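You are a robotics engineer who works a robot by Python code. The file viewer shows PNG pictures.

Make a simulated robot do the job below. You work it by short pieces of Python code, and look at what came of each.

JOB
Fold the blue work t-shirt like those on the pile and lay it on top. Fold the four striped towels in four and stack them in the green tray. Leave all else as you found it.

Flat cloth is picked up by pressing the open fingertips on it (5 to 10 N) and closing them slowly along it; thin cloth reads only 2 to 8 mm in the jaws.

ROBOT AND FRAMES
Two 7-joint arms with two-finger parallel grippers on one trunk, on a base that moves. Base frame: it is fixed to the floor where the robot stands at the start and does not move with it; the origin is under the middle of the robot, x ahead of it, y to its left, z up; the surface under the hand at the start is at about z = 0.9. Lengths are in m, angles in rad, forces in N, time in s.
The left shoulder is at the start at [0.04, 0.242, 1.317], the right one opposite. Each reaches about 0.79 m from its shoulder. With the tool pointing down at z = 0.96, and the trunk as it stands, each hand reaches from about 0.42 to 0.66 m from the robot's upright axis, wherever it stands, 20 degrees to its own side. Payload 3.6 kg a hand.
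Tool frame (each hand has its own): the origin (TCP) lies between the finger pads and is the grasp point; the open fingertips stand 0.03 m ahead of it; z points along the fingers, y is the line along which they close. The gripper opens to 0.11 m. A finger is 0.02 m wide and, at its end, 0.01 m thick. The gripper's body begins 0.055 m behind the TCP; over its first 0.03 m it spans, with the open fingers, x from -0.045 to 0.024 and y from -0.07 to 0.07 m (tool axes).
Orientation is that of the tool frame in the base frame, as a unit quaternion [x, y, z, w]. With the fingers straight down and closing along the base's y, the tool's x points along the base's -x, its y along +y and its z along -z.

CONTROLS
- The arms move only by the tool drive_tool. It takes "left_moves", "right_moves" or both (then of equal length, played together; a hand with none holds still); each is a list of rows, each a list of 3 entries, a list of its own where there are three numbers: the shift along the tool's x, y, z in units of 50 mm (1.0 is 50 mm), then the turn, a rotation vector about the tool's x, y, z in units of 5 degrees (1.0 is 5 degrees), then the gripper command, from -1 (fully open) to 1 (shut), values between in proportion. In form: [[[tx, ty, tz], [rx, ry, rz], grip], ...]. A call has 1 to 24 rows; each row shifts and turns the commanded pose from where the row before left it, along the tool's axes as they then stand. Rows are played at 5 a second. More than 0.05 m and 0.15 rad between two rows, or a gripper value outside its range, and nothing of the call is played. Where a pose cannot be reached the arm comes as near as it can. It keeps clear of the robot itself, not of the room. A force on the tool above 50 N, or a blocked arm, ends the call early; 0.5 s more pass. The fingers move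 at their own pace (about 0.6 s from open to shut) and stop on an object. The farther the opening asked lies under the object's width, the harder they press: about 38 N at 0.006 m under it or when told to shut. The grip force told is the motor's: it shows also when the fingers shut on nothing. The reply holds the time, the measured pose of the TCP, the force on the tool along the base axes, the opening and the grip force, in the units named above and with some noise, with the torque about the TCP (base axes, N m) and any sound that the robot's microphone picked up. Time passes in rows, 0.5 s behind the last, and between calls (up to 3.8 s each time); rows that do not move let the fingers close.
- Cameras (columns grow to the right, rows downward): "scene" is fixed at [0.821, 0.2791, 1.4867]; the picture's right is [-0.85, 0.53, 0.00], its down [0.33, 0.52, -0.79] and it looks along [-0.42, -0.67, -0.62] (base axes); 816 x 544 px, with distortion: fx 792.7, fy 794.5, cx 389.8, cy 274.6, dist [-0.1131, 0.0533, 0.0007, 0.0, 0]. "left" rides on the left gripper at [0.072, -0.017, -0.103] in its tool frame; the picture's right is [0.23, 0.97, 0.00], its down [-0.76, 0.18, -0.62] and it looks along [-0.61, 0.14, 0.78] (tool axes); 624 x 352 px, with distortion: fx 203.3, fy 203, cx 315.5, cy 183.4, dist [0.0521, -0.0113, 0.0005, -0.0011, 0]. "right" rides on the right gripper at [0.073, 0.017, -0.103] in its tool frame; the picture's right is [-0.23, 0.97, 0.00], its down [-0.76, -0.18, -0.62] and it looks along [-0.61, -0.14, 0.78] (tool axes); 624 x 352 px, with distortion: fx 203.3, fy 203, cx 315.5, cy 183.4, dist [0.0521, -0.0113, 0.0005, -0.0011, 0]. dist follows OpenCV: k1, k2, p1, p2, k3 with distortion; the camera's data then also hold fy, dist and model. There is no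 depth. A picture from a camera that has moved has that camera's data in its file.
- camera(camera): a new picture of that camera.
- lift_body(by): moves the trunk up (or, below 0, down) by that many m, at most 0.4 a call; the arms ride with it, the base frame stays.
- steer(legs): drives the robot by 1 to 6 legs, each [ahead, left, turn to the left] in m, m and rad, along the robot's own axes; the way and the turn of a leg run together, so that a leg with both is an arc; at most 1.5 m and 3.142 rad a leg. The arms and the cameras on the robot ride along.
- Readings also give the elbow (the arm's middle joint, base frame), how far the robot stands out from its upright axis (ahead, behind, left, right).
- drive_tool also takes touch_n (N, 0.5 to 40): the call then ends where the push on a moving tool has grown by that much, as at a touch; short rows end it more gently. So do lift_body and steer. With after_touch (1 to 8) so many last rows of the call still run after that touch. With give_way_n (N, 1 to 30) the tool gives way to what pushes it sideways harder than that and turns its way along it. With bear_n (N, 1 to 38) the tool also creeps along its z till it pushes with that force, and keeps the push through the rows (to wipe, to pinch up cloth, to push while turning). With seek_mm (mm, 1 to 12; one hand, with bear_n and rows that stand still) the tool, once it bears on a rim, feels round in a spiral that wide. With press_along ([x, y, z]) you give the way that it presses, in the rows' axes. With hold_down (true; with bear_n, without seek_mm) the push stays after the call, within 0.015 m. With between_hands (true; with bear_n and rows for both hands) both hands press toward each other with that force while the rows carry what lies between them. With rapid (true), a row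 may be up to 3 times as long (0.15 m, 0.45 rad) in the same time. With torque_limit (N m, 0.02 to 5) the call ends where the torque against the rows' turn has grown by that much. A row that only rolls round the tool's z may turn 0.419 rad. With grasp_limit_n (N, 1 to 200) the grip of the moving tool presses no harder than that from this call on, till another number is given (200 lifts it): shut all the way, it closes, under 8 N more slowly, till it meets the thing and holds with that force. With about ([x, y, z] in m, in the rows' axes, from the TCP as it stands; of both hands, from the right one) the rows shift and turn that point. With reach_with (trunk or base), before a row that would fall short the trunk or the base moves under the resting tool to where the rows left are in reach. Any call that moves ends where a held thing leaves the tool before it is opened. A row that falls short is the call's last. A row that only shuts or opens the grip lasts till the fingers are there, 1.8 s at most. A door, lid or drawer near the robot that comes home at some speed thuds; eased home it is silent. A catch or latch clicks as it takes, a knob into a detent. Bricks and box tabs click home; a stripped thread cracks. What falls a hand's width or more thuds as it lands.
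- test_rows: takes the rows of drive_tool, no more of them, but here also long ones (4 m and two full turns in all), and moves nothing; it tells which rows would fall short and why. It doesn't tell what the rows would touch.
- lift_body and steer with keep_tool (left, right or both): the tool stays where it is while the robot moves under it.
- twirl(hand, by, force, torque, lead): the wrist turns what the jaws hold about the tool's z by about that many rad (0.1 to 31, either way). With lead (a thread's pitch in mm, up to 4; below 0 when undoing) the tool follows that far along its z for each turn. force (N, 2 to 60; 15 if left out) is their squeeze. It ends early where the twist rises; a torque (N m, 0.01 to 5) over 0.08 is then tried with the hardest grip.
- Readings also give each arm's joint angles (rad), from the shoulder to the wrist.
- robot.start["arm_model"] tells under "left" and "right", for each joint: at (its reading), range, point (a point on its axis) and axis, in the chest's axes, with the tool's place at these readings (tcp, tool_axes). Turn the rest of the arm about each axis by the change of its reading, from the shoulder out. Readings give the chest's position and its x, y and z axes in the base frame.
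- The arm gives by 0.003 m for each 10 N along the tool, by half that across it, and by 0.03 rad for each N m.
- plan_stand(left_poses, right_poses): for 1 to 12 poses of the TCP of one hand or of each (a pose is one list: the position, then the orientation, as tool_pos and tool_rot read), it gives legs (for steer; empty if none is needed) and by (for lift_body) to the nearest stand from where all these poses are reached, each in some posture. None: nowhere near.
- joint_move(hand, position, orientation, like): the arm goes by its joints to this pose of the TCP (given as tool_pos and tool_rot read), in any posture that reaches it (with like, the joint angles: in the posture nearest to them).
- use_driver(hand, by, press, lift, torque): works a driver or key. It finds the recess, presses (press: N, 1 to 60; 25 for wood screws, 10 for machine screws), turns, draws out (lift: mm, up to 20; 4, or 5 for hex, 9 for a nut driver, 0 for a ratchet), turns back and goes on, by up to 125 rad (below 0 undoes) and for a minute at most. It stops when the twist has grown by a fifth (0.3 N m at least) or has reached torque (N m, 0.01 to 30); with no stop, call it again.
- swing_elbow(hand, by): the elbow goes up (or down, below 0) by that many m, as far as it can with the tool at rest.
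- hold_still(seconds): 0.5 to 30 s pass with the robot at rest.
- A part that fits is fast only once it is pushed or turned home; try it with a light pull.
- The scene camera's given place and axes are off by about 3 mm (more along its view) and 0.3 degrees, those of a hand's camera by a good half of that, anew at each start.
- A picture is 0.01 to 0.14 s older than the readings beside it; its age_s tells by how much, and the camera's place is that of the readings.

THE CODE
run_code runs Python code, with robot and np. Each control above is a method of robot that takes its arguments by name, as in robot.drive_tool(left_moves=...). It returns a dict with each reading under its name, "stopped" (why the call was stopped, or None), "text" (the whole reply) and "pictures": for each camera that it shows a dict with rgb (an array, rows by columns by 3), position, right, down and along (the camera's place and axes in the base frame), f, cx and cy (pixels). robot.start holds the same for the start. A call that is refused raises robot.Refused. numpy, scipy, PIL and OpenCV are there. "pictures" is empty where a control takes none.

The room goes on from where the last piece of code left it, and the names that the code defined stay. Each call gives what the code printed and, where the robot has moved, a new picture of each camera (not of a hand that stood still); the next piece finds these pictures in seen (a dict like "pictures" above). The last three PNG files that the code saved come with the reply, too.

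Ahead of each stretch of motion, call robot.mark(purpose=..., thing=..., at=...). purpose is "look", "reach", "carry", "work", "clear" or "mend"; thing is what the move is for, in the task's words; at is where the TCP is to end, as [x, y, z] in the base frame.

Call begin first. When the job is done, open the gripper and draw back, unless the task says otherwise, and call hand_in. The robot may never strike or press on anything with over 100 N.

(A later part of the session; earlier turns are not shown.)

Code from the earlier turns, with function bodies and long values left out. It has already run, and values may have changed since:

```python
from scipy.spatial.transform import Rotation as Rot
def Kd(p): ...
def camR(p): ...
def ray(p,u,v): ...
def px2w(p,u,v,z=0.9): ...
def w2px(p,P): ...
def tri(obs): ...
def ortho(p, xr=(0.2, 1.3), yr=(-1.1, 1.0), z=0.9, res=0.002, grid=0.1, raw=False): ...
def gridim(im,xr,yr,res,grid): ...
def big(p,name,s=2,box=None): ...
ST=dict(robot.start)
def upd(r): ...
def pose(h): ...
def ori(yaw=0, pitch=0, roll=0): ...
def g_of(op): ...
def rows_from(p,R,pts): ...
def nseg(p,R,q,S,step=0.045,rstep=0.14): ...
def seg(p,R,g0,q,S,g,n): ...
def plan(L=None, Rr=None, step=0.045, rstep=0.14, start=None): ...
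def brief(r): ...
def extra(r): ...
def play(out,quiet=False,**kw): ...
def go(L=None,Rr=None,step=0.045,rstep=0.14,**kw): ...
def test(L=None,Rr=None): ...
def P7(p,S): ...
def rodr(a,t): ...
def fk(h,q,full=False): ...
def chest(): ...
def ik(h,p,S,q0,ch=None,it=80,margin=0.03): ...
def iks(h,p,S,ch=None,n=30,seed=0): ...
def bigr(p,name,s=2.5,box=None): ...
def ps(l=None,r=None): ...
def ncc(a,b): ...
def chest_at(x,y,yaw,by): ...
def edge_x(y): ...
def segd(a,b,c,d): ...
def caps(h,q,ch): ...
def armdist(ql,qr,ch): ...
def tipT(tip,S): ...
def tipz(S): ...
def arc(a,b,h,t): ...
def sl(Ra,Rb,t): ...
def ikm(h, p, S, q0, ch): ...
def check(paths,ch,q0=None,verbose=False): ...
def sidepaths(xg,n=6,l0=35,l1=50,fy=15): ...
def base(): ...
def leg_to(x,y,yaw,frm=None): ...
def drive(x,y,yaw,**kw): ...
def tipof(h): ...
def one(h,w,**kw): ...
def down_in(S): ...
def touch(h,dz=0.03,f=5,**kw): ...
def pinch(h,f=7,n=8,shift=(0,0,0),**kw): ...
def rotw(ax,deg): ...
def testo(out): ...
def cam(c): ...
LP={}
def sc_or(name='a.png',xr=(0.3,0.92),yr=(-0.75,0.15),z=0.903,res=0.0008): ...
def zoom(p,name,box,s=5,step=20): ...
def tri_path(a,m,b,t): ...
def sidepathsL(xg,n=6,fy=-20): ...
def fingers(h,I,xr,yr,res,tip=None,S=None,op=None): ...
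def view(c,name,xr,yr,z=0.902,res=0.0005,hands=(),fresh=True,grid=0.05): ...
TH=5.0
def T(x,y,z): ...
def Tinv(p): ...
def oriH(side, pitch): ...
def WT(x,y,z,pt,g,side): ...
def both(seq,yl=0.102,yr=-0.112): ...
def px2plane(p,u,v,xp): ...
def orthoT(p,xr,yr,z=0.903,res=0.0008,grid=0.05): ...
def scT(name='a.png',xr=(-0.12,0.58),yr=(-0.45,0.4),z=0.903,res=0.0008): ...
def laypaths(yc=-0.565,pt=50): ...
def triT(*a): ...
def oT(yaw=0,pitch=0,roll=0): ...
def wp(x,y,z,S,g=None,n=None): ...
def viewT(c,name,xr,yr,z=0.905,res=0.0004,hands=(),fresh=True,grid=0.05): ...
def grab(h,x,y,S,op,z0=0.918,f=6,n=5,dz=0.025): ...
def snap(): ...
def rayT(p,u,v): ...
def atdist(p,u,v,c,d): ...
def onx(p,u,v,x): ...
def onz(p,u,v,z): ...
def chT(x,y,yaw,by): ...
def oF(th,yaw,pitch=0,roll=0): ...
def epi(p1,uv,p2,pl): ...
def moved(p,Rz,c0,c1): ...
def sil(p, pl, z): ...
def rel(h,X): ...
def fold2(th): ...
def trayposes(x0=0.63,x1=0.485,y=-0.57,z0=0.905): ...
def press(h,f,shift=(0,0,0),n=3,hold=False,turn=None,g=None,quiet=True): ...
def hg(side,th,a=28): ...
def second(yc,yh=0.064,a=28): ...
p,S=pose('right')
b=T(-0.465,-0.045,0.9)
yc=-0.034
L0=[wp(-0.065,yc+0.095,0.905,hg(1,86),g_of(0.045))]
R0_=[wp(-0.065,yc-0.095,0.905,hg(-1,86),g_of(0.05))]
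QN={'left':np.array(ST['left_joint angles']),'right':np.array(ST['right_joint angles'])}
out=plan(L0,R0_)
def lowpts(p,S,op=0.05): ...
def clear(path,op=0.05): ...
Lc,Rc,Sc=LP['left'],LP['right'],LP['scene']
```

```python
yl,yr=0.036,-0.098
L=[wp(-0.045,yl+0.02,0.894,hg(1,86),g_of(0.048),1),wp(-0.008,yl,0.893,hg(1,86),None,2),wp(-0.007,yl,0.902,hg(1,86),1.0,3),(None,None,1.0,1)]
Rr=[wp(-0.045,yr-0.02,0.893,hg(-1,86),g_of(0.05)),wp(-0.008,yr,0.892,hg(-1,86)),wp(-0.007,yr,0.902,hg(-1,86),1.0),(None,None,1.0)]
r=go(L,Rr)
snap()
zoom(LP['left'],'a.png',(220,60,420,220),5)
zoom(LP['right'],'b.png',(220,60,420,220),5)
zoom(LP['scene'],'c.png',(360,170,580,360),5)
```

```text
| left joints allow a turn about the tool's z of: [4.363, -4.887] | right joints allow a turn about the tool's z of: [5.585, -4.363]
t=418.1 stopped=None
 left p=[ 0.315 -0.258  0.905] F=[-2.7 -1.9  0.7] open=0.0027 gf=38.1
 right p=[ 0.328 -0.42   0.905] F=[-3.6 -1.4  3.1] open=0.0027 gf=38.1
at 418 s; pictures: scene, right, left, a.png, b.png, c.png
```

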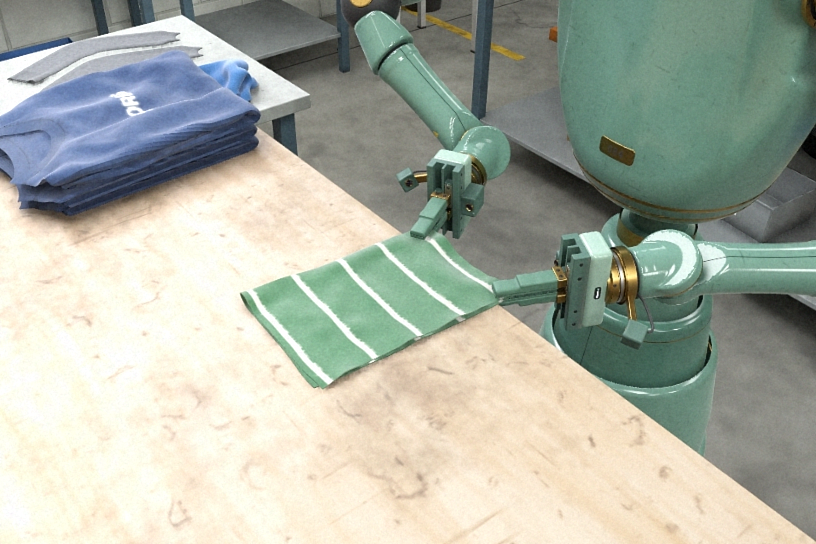

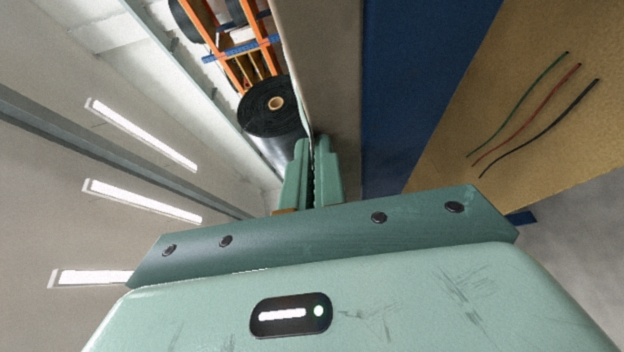

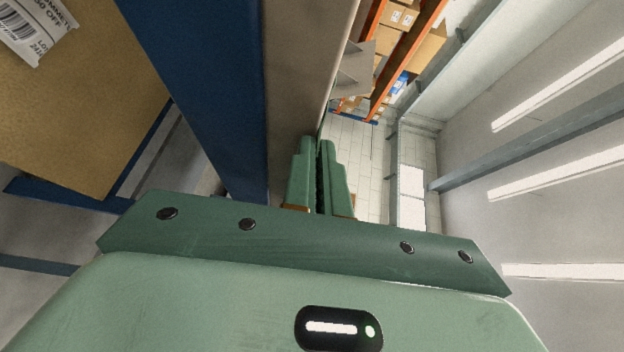

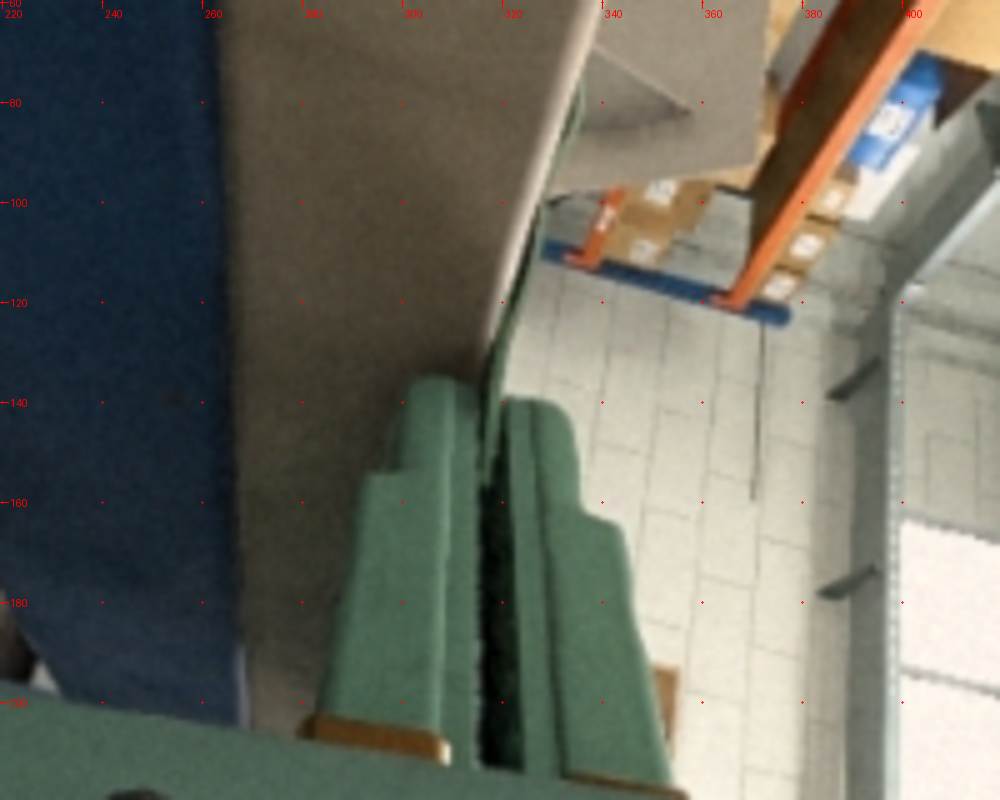

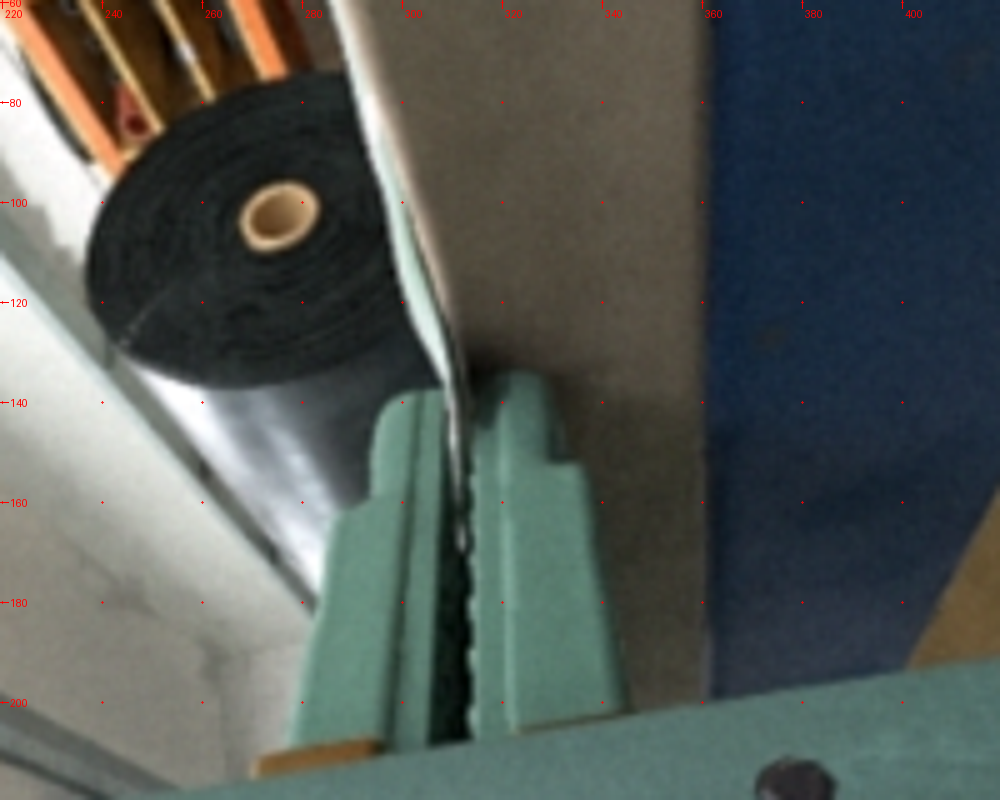

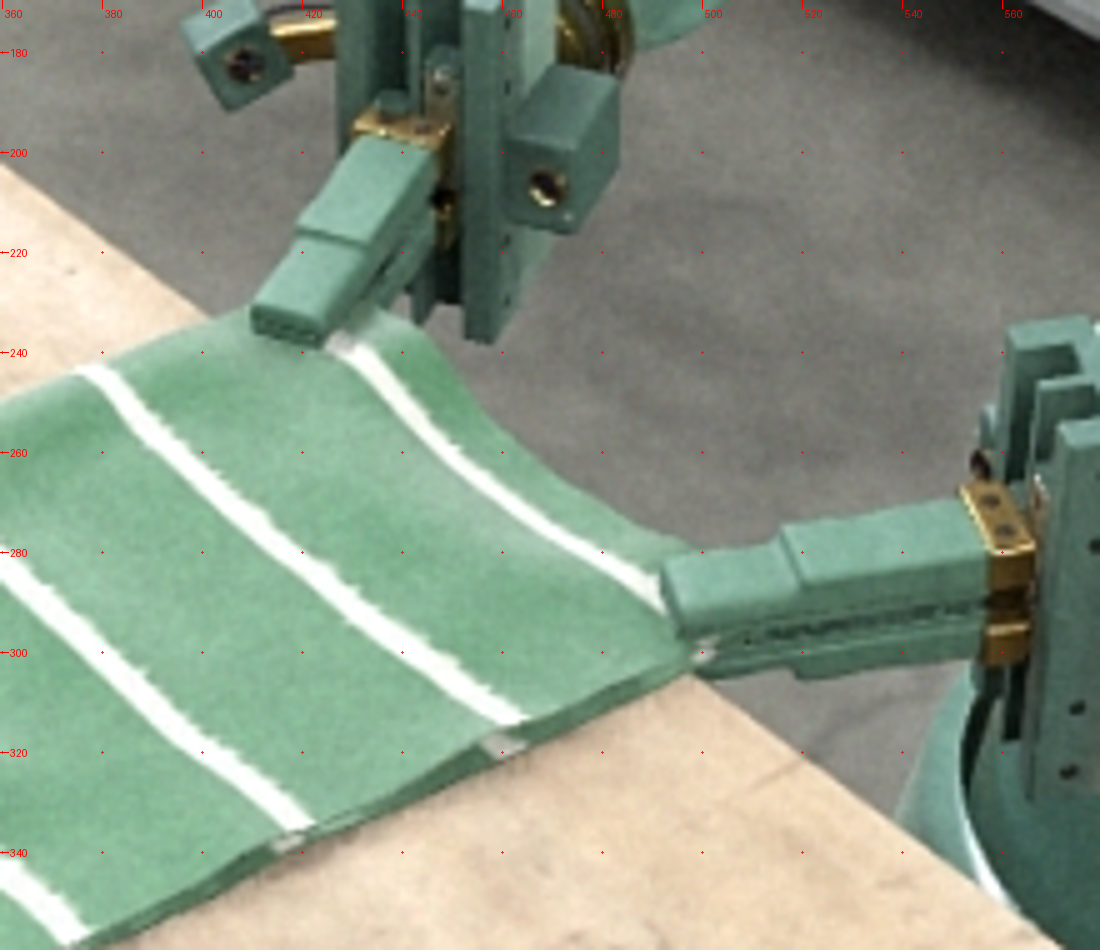

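```python
robot.mark(purpose='work',thing='green towel',at=[float(v) for v in T(0.09,-0.03,0.945)])
L=[wp(-0.02,yl,0.918,hg(1,76),None,2),wp(-0.045,yl,0.965,hg(1,45)),wp(-0.062,yl,1.005,hg(1,18))]
Rr=[wp(-0.02,yr,0.918,hg(-1,76),None,2),wp(-0.045,yr,0.965,hg(-1,45)),wp(-0.062,yr,1.005,hg(-1,18))]
r=go(L,Rr)
snap()
zoom(LP['scene'],'a.png',(300,110,600,400),4)
scT('b.png',(-0.1,0.2),(-0.22,0.16),0.905,0.0004)
```

```text
| left joints allow a turn about the tool's z of: [3.142, -2.793] | right joints allow a turn about the tool's z of: [2.618, -3.84]
t=421.1 stopped=None
 left p=[ 0.28  -0.261  1.029] F=[-0.3  0.3 -0.8] open=0.0027 gf=38.1
 right p=[ 0.295 -0.423  1.028] F=[0.  0.2 0. ] open=0.0027 gf=37.8
at 421 s; pictures: scene, right, left, a.png, b.png
```

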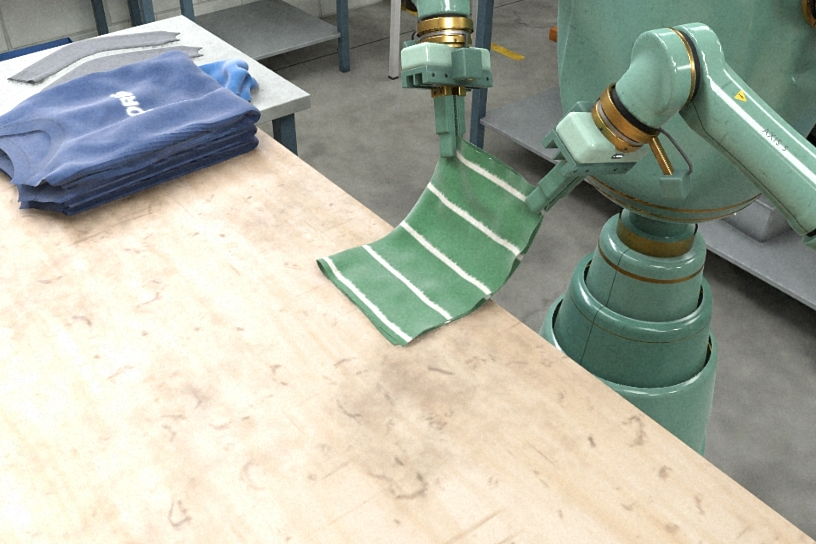

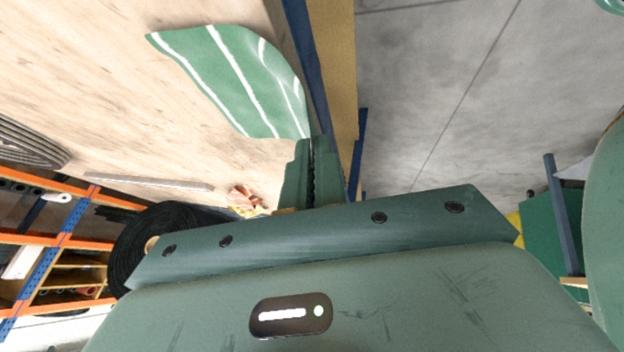

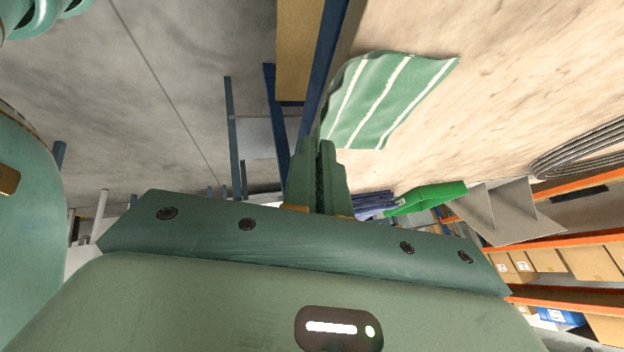

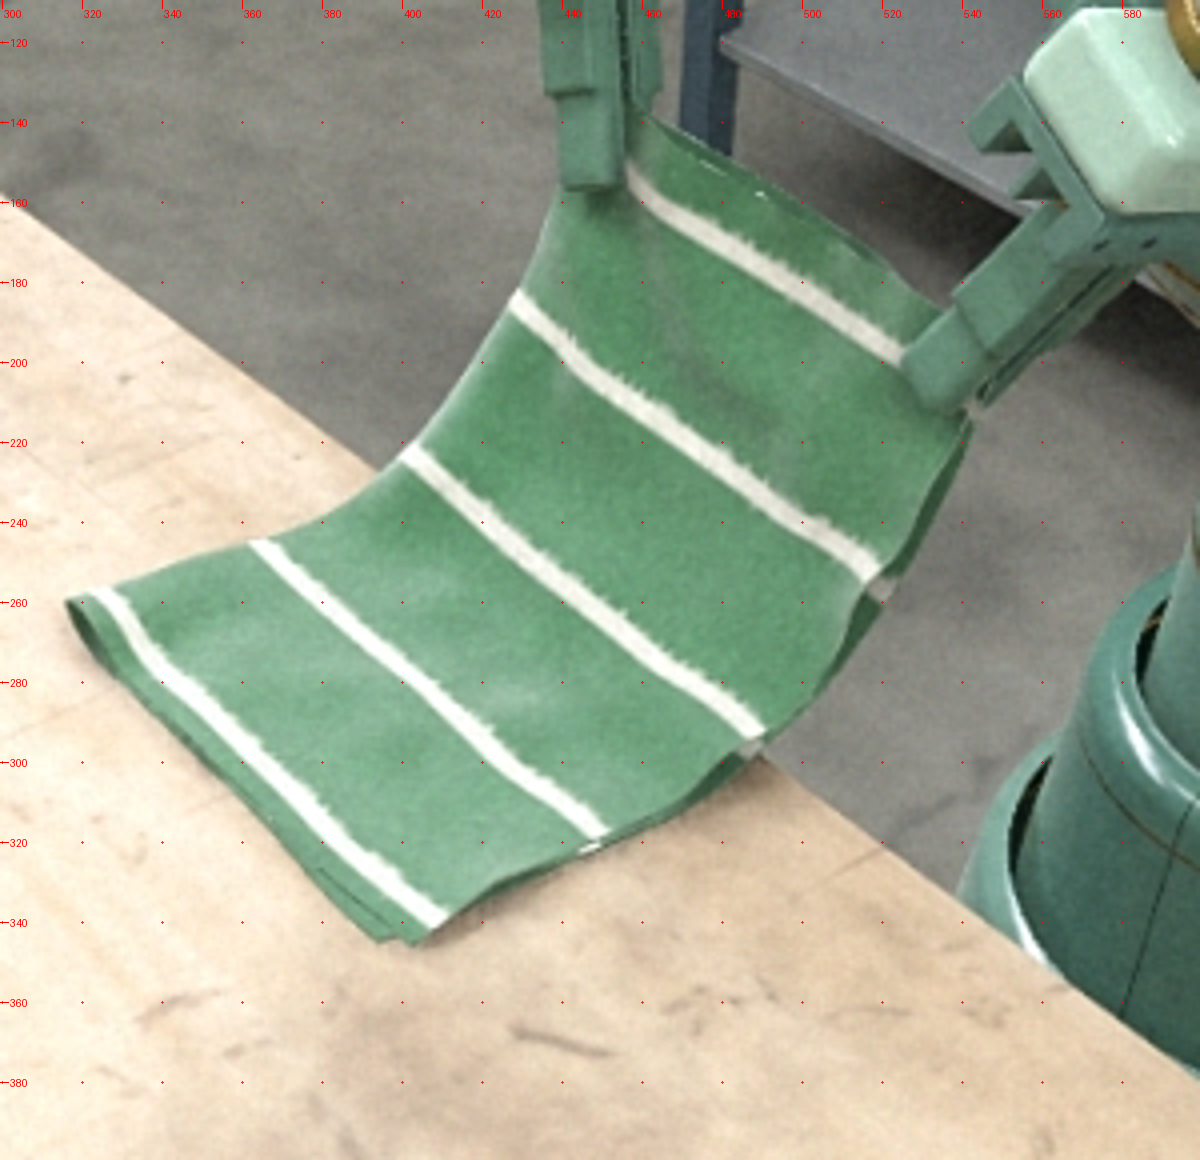

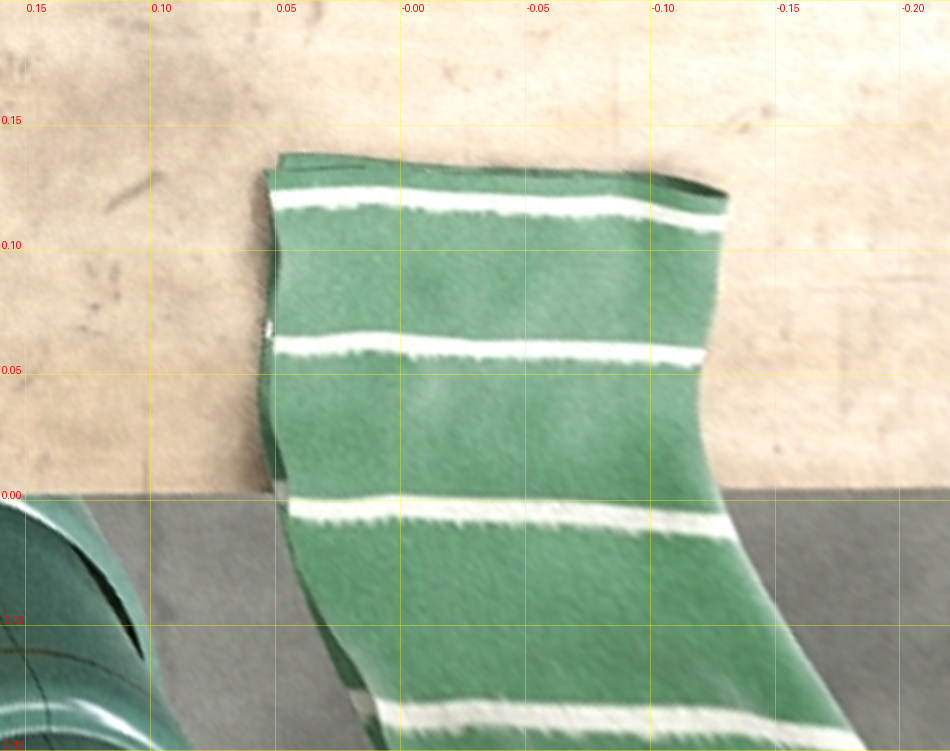

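```python
def pair(lst,yl,yr,a=28):
    L=[];Rr=[]
    for w in lst:
        x,dy,z,th=w[:4];g=w[4] if len(w)>4 else None;n=w[5] if len(w)>5 else None
        L.append(wp(x,yl+dy,z,hg(1,th,a),g,n));Rr.append(wp(x,yr+dy,z,hg(-1,th,a),g,n))
    return L,Rr
L,Rr=pair([(-0.084,-0.002,1.017,12,None,2),(-0.03,-0.004,1.018,2,None,3),(0.035,-0.006,0.982,-10,None,4),(0.073,-0.007,0.922,-22,None,4)],yl,yr)
t=test(L,Rr)
r=go(L,Rr)
snap()
zoom(LP['scene'],'a.png',(260,130,560,420),4)
viewT('left','b.png',(-0.08,0.18),(-0.15,0.12),0.905,0.0003,('left',),fresh=False)
viewT('right','c.png',(-0.08,0.18),(-0.2,0.07),0.905,0.0003,('right',),fresh=False)
```

```text
every row is in reach
  | left joints allow a turn about the tool's z of: [2.967, -3.491] | right joints allow a turn about the tool's z of: [3.491, -2.793]
t=424.4 stopped=None
 left p=[ 0.431 -0.255  0.946] F=[ 0.1 -0.1 -0.2] open=0.0027 gf=37.6
 right p=[ 0.446 -0.416  0.946] F=[-0.3  0.   0.1] open=0.0027 gf=37.8
at 424 s; pictures: scene, right, left, a.png, b.png, c.png
```

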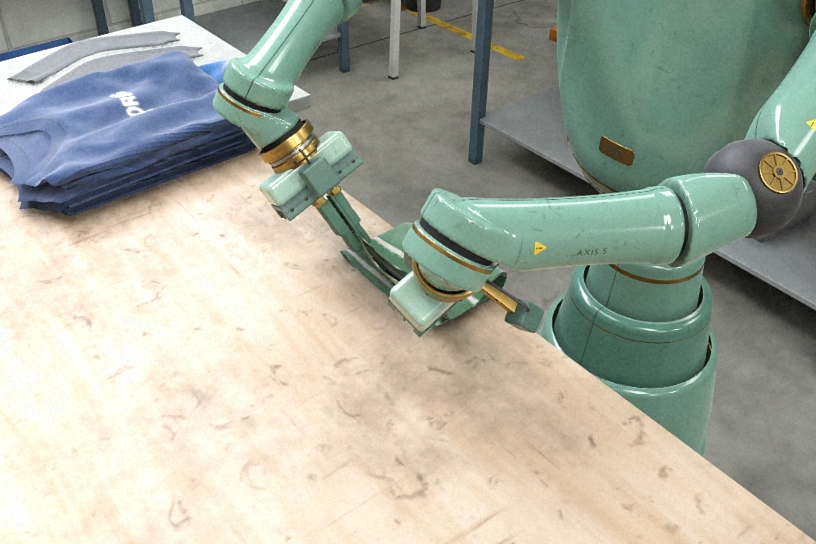

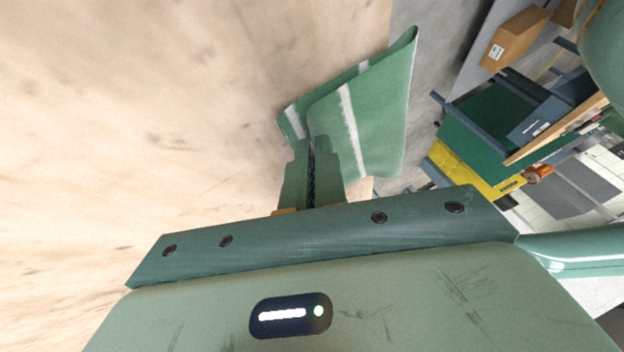

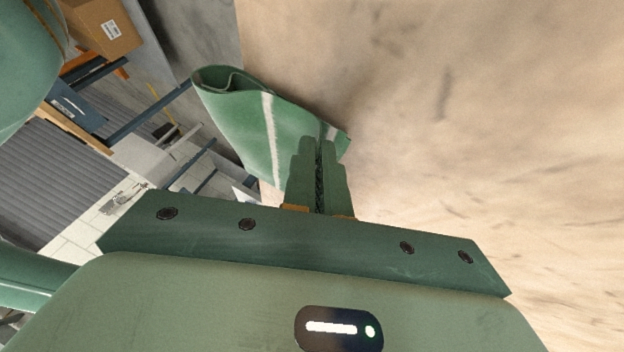

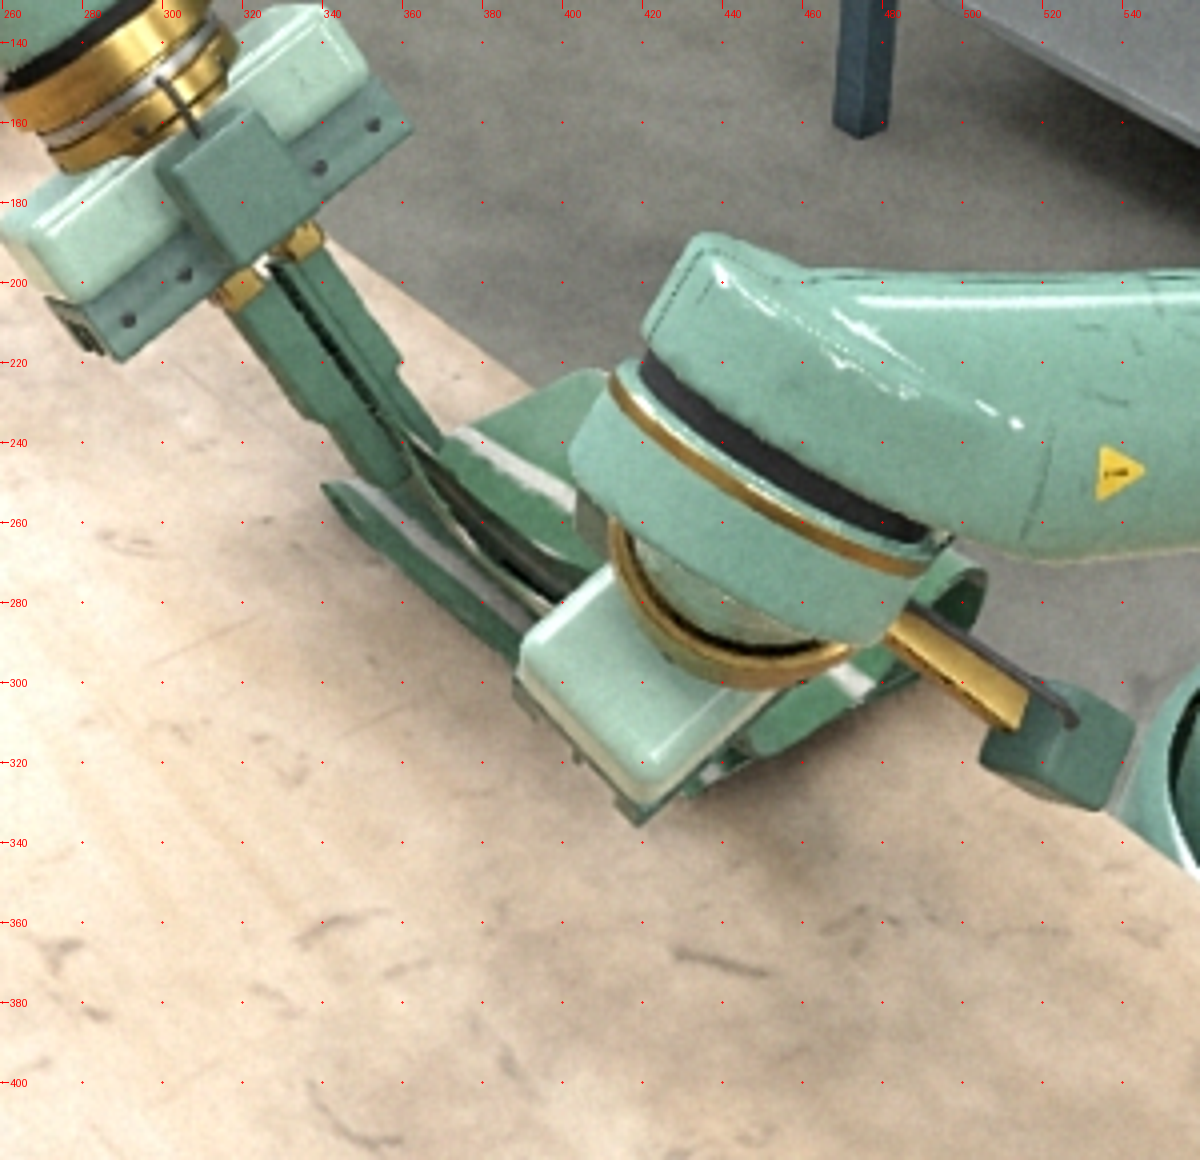

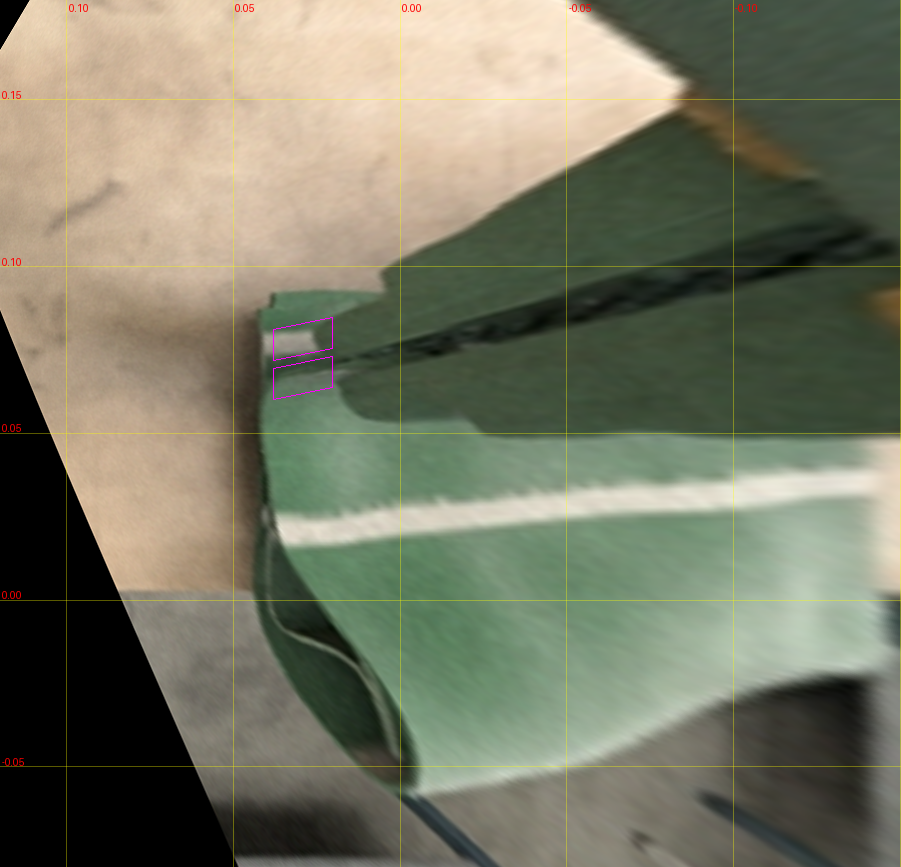

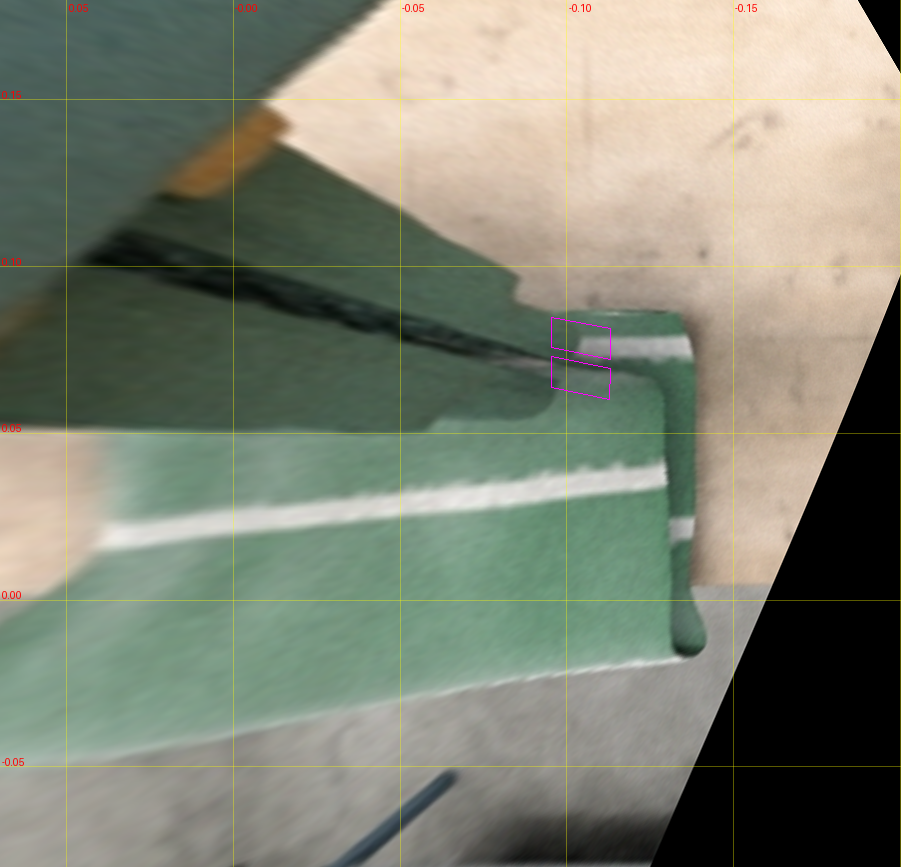

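```python
L,Rr=pair([(0.070,-0.008,0.917,-22,g_of(0.016),2),(0.112,-0.008,0.917,-12,None,3),(0.112,-0.008,0.97,0,None,2)],yl,yr)
ym=-0.047
for a in(0,12,20):
    R2=Rr+[wp(-0.03,ym-0.04,1.0,hg(-1,40,a),g_of(0.06)),wp(-0.075,ym-0.075*np.tan(np.radians(a)),0.915,hg(-1,86,a),g_of(0.06)),wp(-0.011,ym,0.908,hg(-1,86,a))]
    L2=L+[wp(0.05,0.15,1.05,oT(-85,22),g_of(0.055)),wp(-0.02,0.24,1.10,oT(-70,20)),wp(-0.02,0.24,1.10,oT(-70,20))]
    QN={'left':np.array(ST['left_joint angles']),'right':np.array(ST['right_joint angles'])}
    out=plan(L2,R2);print(a,check(out,chest(),QN),clear(out['right'][8:-2],0.06));test(L2,R2)
```

```text
0 ({'left': 0.0002, 'right': 0.0384}, 0.093, 1.102, 0.03) 0.0633
right hand would fall short: row 5, 6 (row 5: the arm would meet the robot's body; short by 0.08 m and 0.506 rad; another posture of the arm reaches the last pose; with reach_with the robot looks for a place from which the rows are in reach)
12 ({'left': 0.0002, 'right': 0.0002}, 0.093, 1.083, 0.03) 0.0618
every row is in reach
20 ({'left': 0.0002, 'right': 0.0002}, 0.093, 1.083, 0.05) 0.0609
every row is in reach
at 424 s; pictures: scene
```

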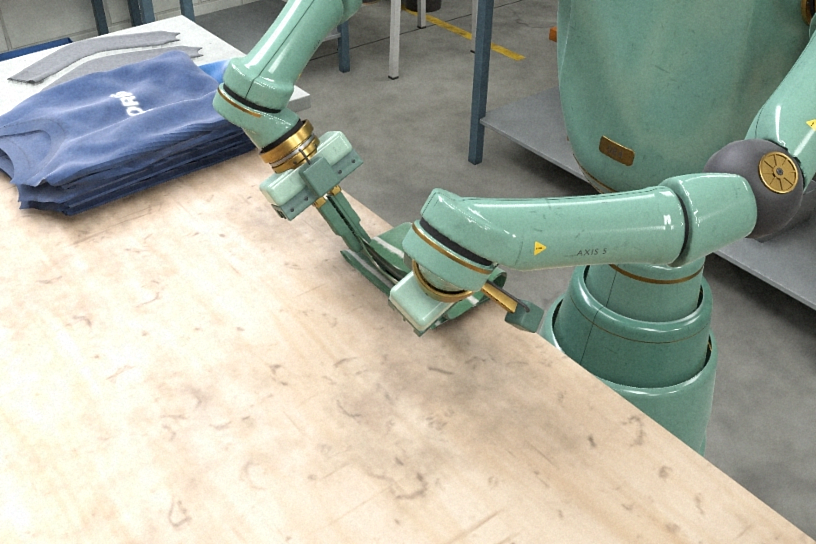

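```python
a3=16
R2=Rr+[wp(-0.03,ym-0.04,1.0,hg(-1,40,a3),g_of(0.06)),wp(-0.078,ym-0.02,0.915,hg(-1,86,a3),g_of(0.06))]
L2=L+[wp(0.05,0.15,1.05,oT(-85,22),g_of(0.055)),wp(-0.02,0.24,1.10,oT(-70,20))]
robot.mark(purpose='reach',thing='green towel',at=[float(v) for v in wp(-0.011,ym,0.905,hg(-1,86,a3))[0]])
r=go(L2,R2)
snap()
zoom(LP['scene'],'a.png',(300,150,580,380),4)
zoom(LP['right'],'b.png',(200,40,440,230),5)
scT('c.png',(-0.1,0.2),(-0.22,0.16),0.908,0.0004)
```

```text
| left joints allow a turn about the tool's z of: [3.84, -2.967] | right joints allow a turn about the tool's z of: [3.316, -4.887]
t=428.7 stopped=None
 left p=[ 0.307 -0.059  1.129] F=[-0.4 -0.1 -0.6] open=0.0554 gf=0.1
 right p=[ 0.252 -0.39   0.918] F=[ 0.6 -0.4 -0.6] open=0.0598 gf=0.0
at 429 s; pictures: scene, right, left, a.png, b.png, c.png
```

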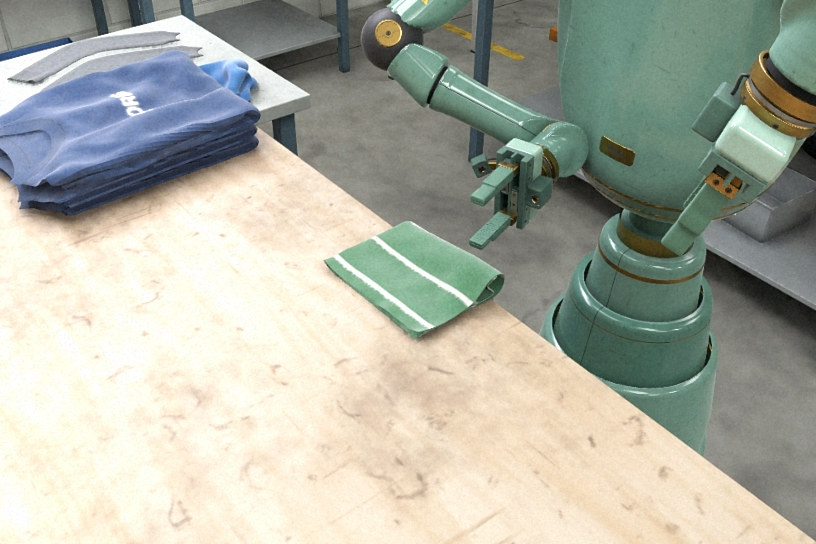

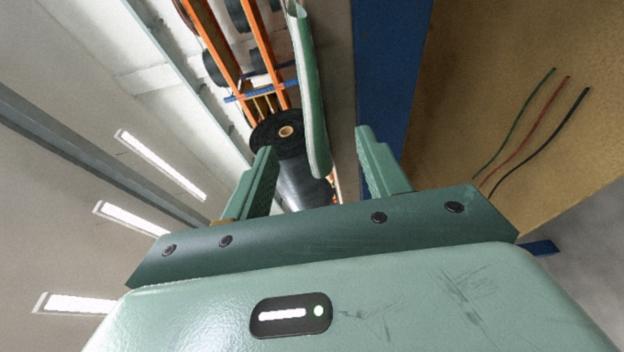

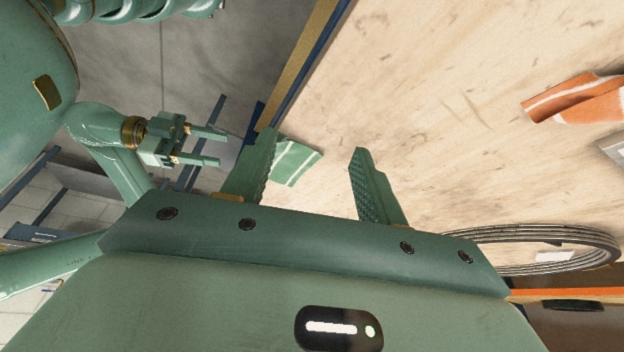

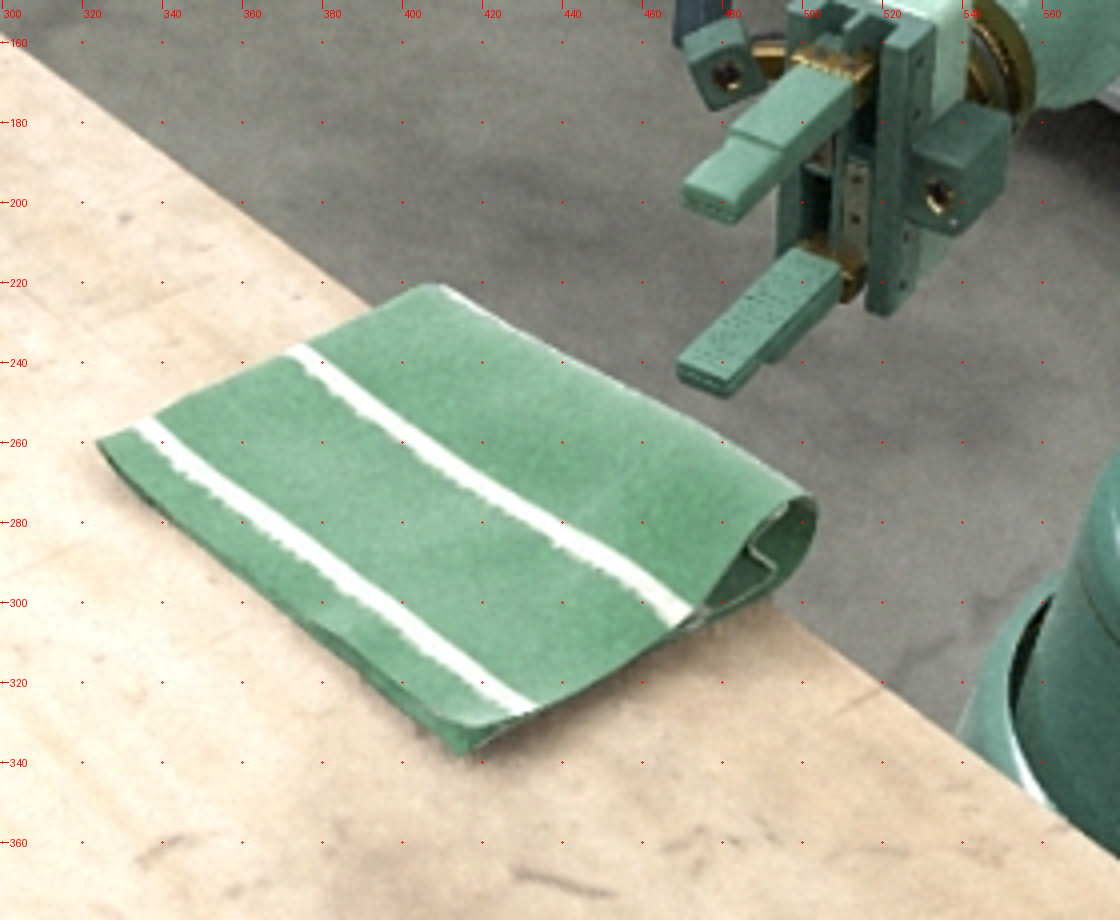

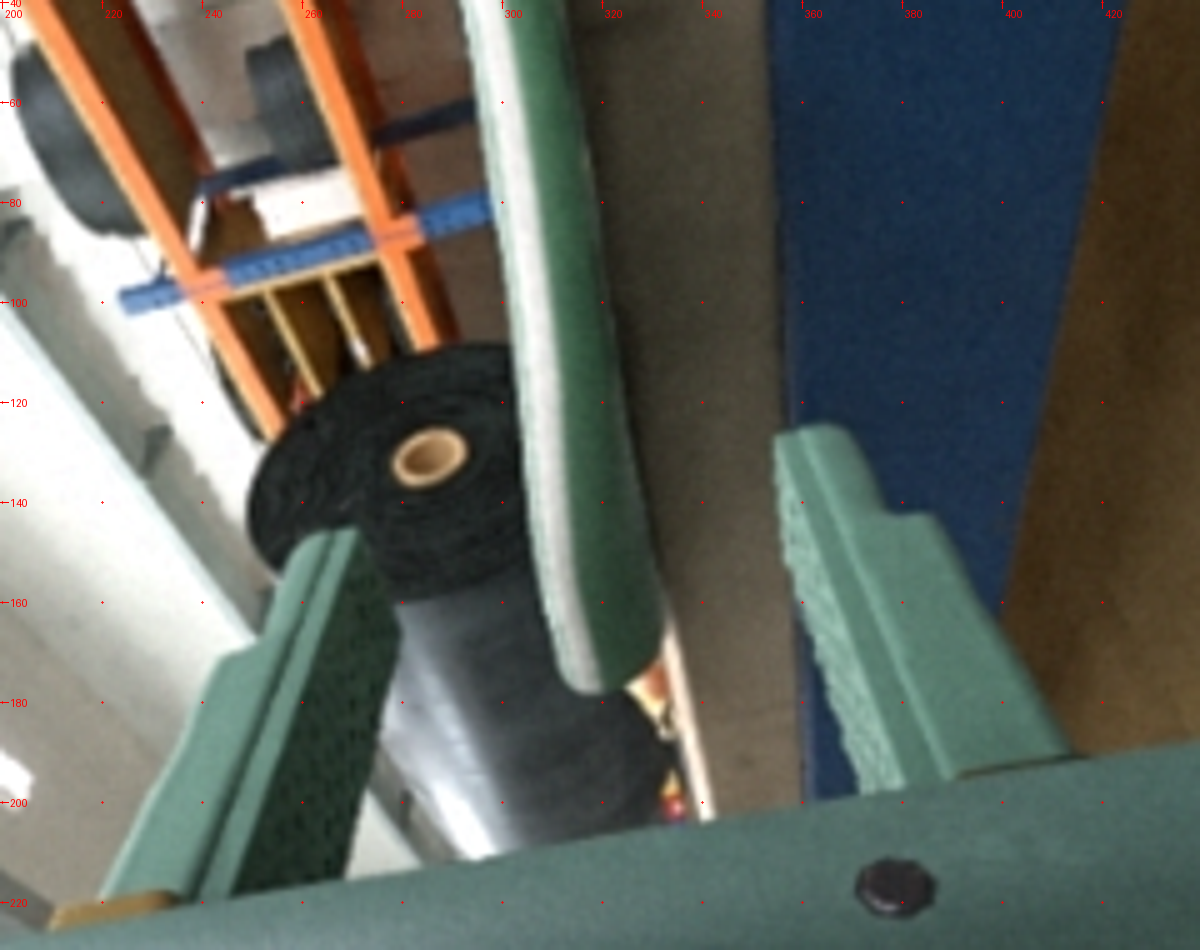

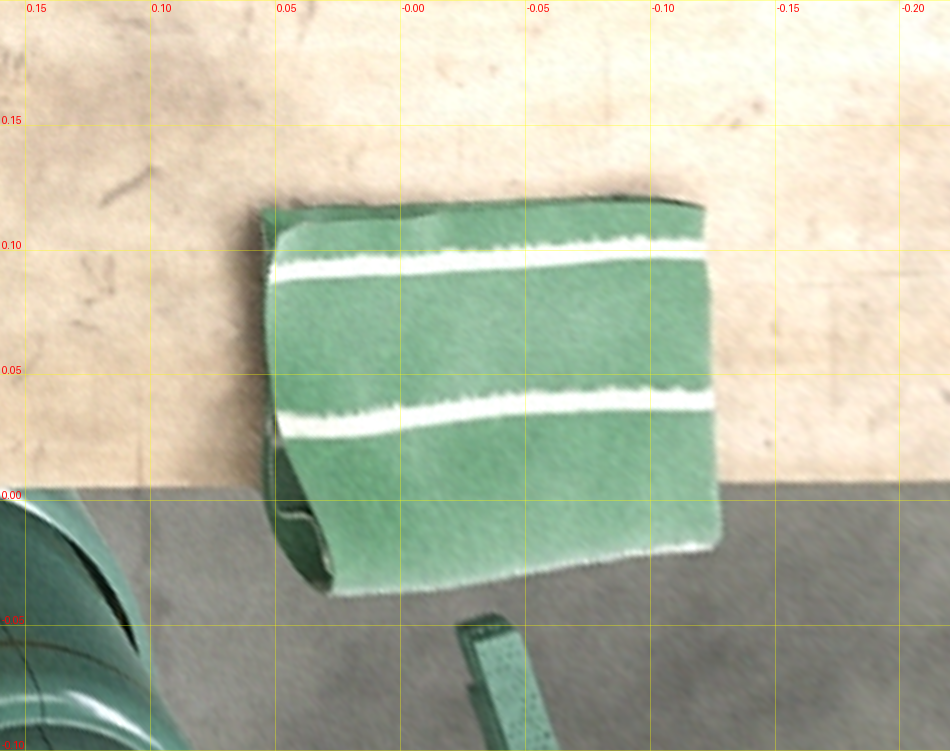

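```python
S=hg(-1,86,a3);ym=-0.042
r=go(None,[wp(-0.04,ym-0.01,0.908,S,g_of(0.055),1),wp(-0.007,ym,0.906,S,None,2),wp(-0.0065,ym,0.9045,S,1.0,4),(None,None,1.0,1)])
snap()
zoom(LP['scene'],'a.png',(300,150,580,380),4)
zoom(LP['right'],'b.png',(220,40,420,220),5)
# tray reach with this grip
def trayposes(x0=0.63,x1=0.505,y=-0.57,z0=0.905,a=13):
    return [wp(x0,y,z0+0.19,hg(-1,25,a)),wp(x0,y,z0+0.115,hg(-1,25,a)),wp(x1,y,z0+0.015,hg(-1,15,a)),wp(x1-0.03,y,z0+0.015,hg(-1,5,a)),wp(x1-0.02,y,z0+0.15,hg(-1,10,a))]
QN={'left':np.array(ST['left_joint angles']),'right':np.array(ST['right_joint angles'])}
for bxx,byy in((-0.275,-0.42),(-0.275,-0.36),(-0.275,-0.30)):
  for yaw in(35,45,55):
    row=[]
    for by in(-0.085,-0.15):
        ch=chT(bxx,byy,yaw,by)
        b=np.array([bxx,byy]);Rb=Rot.from_euler('z',yaw,degrees=True)
        # carry pose in the base's axes, then the tray path
        c=Rb.apply([0.44,-0.15,0]);st={'right':(tipT(T(bxx+c[0],byy+c[1],1.13),Rb*hg(-1,0,13)),Rb*hg(-1,0,13),1.0)}
        q0={'right':ikm('right',st['right'][0],st['right'][1],np.array([0.99,0.597,-1.216,1.92,1.717,-1.557,0.073]),ch)[0]}
        row.append(check(plan(None,trayposes(),start=st),ch,q0))
    print(bxx,byy,yaw,row)
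```

```text
| right joints allow a turn about the tool's z of: [3.316, -4.712]
t=436.1 stopped=None
 left p=[ 0.308 -0.059  1.129] F=[-0.2  0.  -0.5] open=0.0554 gf=0.0
 right p=[ 0.321 -0.358  0.906] F=[-3.9 -1.8 -0.2] open=0.0060 gf=7.8
-0.275 -0.42 35 [({'right': 0.0228}, 9.0, 1.174, 0.22), ({'right': 0.0683}, 9.0, 1.151, 0.03)]
-0.275 -0.42 45 [({'right': 0.0749}, 9.0, 1.175, 0.03), ({'right': 0.083}, 9.0, 1.149, 0.03)]
-0.275 -0.42 55 [({'right': 0.0002}, 9.0, 1.226, 0.39), ({'right': 0.0002}, 9.0, 1.163, 0.17)]
-0.275 -0.36 35 [({'right': 0.0507}, 9.0, 1.179, 0.03), ({'right': 0.0605}, 9.0, 1.151, 0.03)]
-0.275 -0.36 45 [({'right': 0.0647}, 9.0, 1.175, 0.03), ({'right': 0.0712}, 9.0, 1.149, 0.03)]
-0.275 -0.36 55 [({'right': 0.0697}, 9.0, 1.17, 0.03), ({'right': 0.0723}, 9.0, 1.146, 0.03)]
-0.275 -0.3 35 [({'right': 0.0393}, 9.0, 1.175, 0.21), ({'right': 0.0472}, 9.0, 1.152, 0.03)]
-0.275 -0.3 45 [({'right': 0.0491}, 9.0, 1.177, 0.03), ({'right': 0.054}, 9.0, 1.149, 0.03)]
-0.275 -0.3 55 [({'right': 0.0503}, 9.0, 1.168, 0.03), ({'right': 0.0512}, 9.0, 1.143, 0.03)]
at 436 s; pictures: scene, right, a.png, b.png
```

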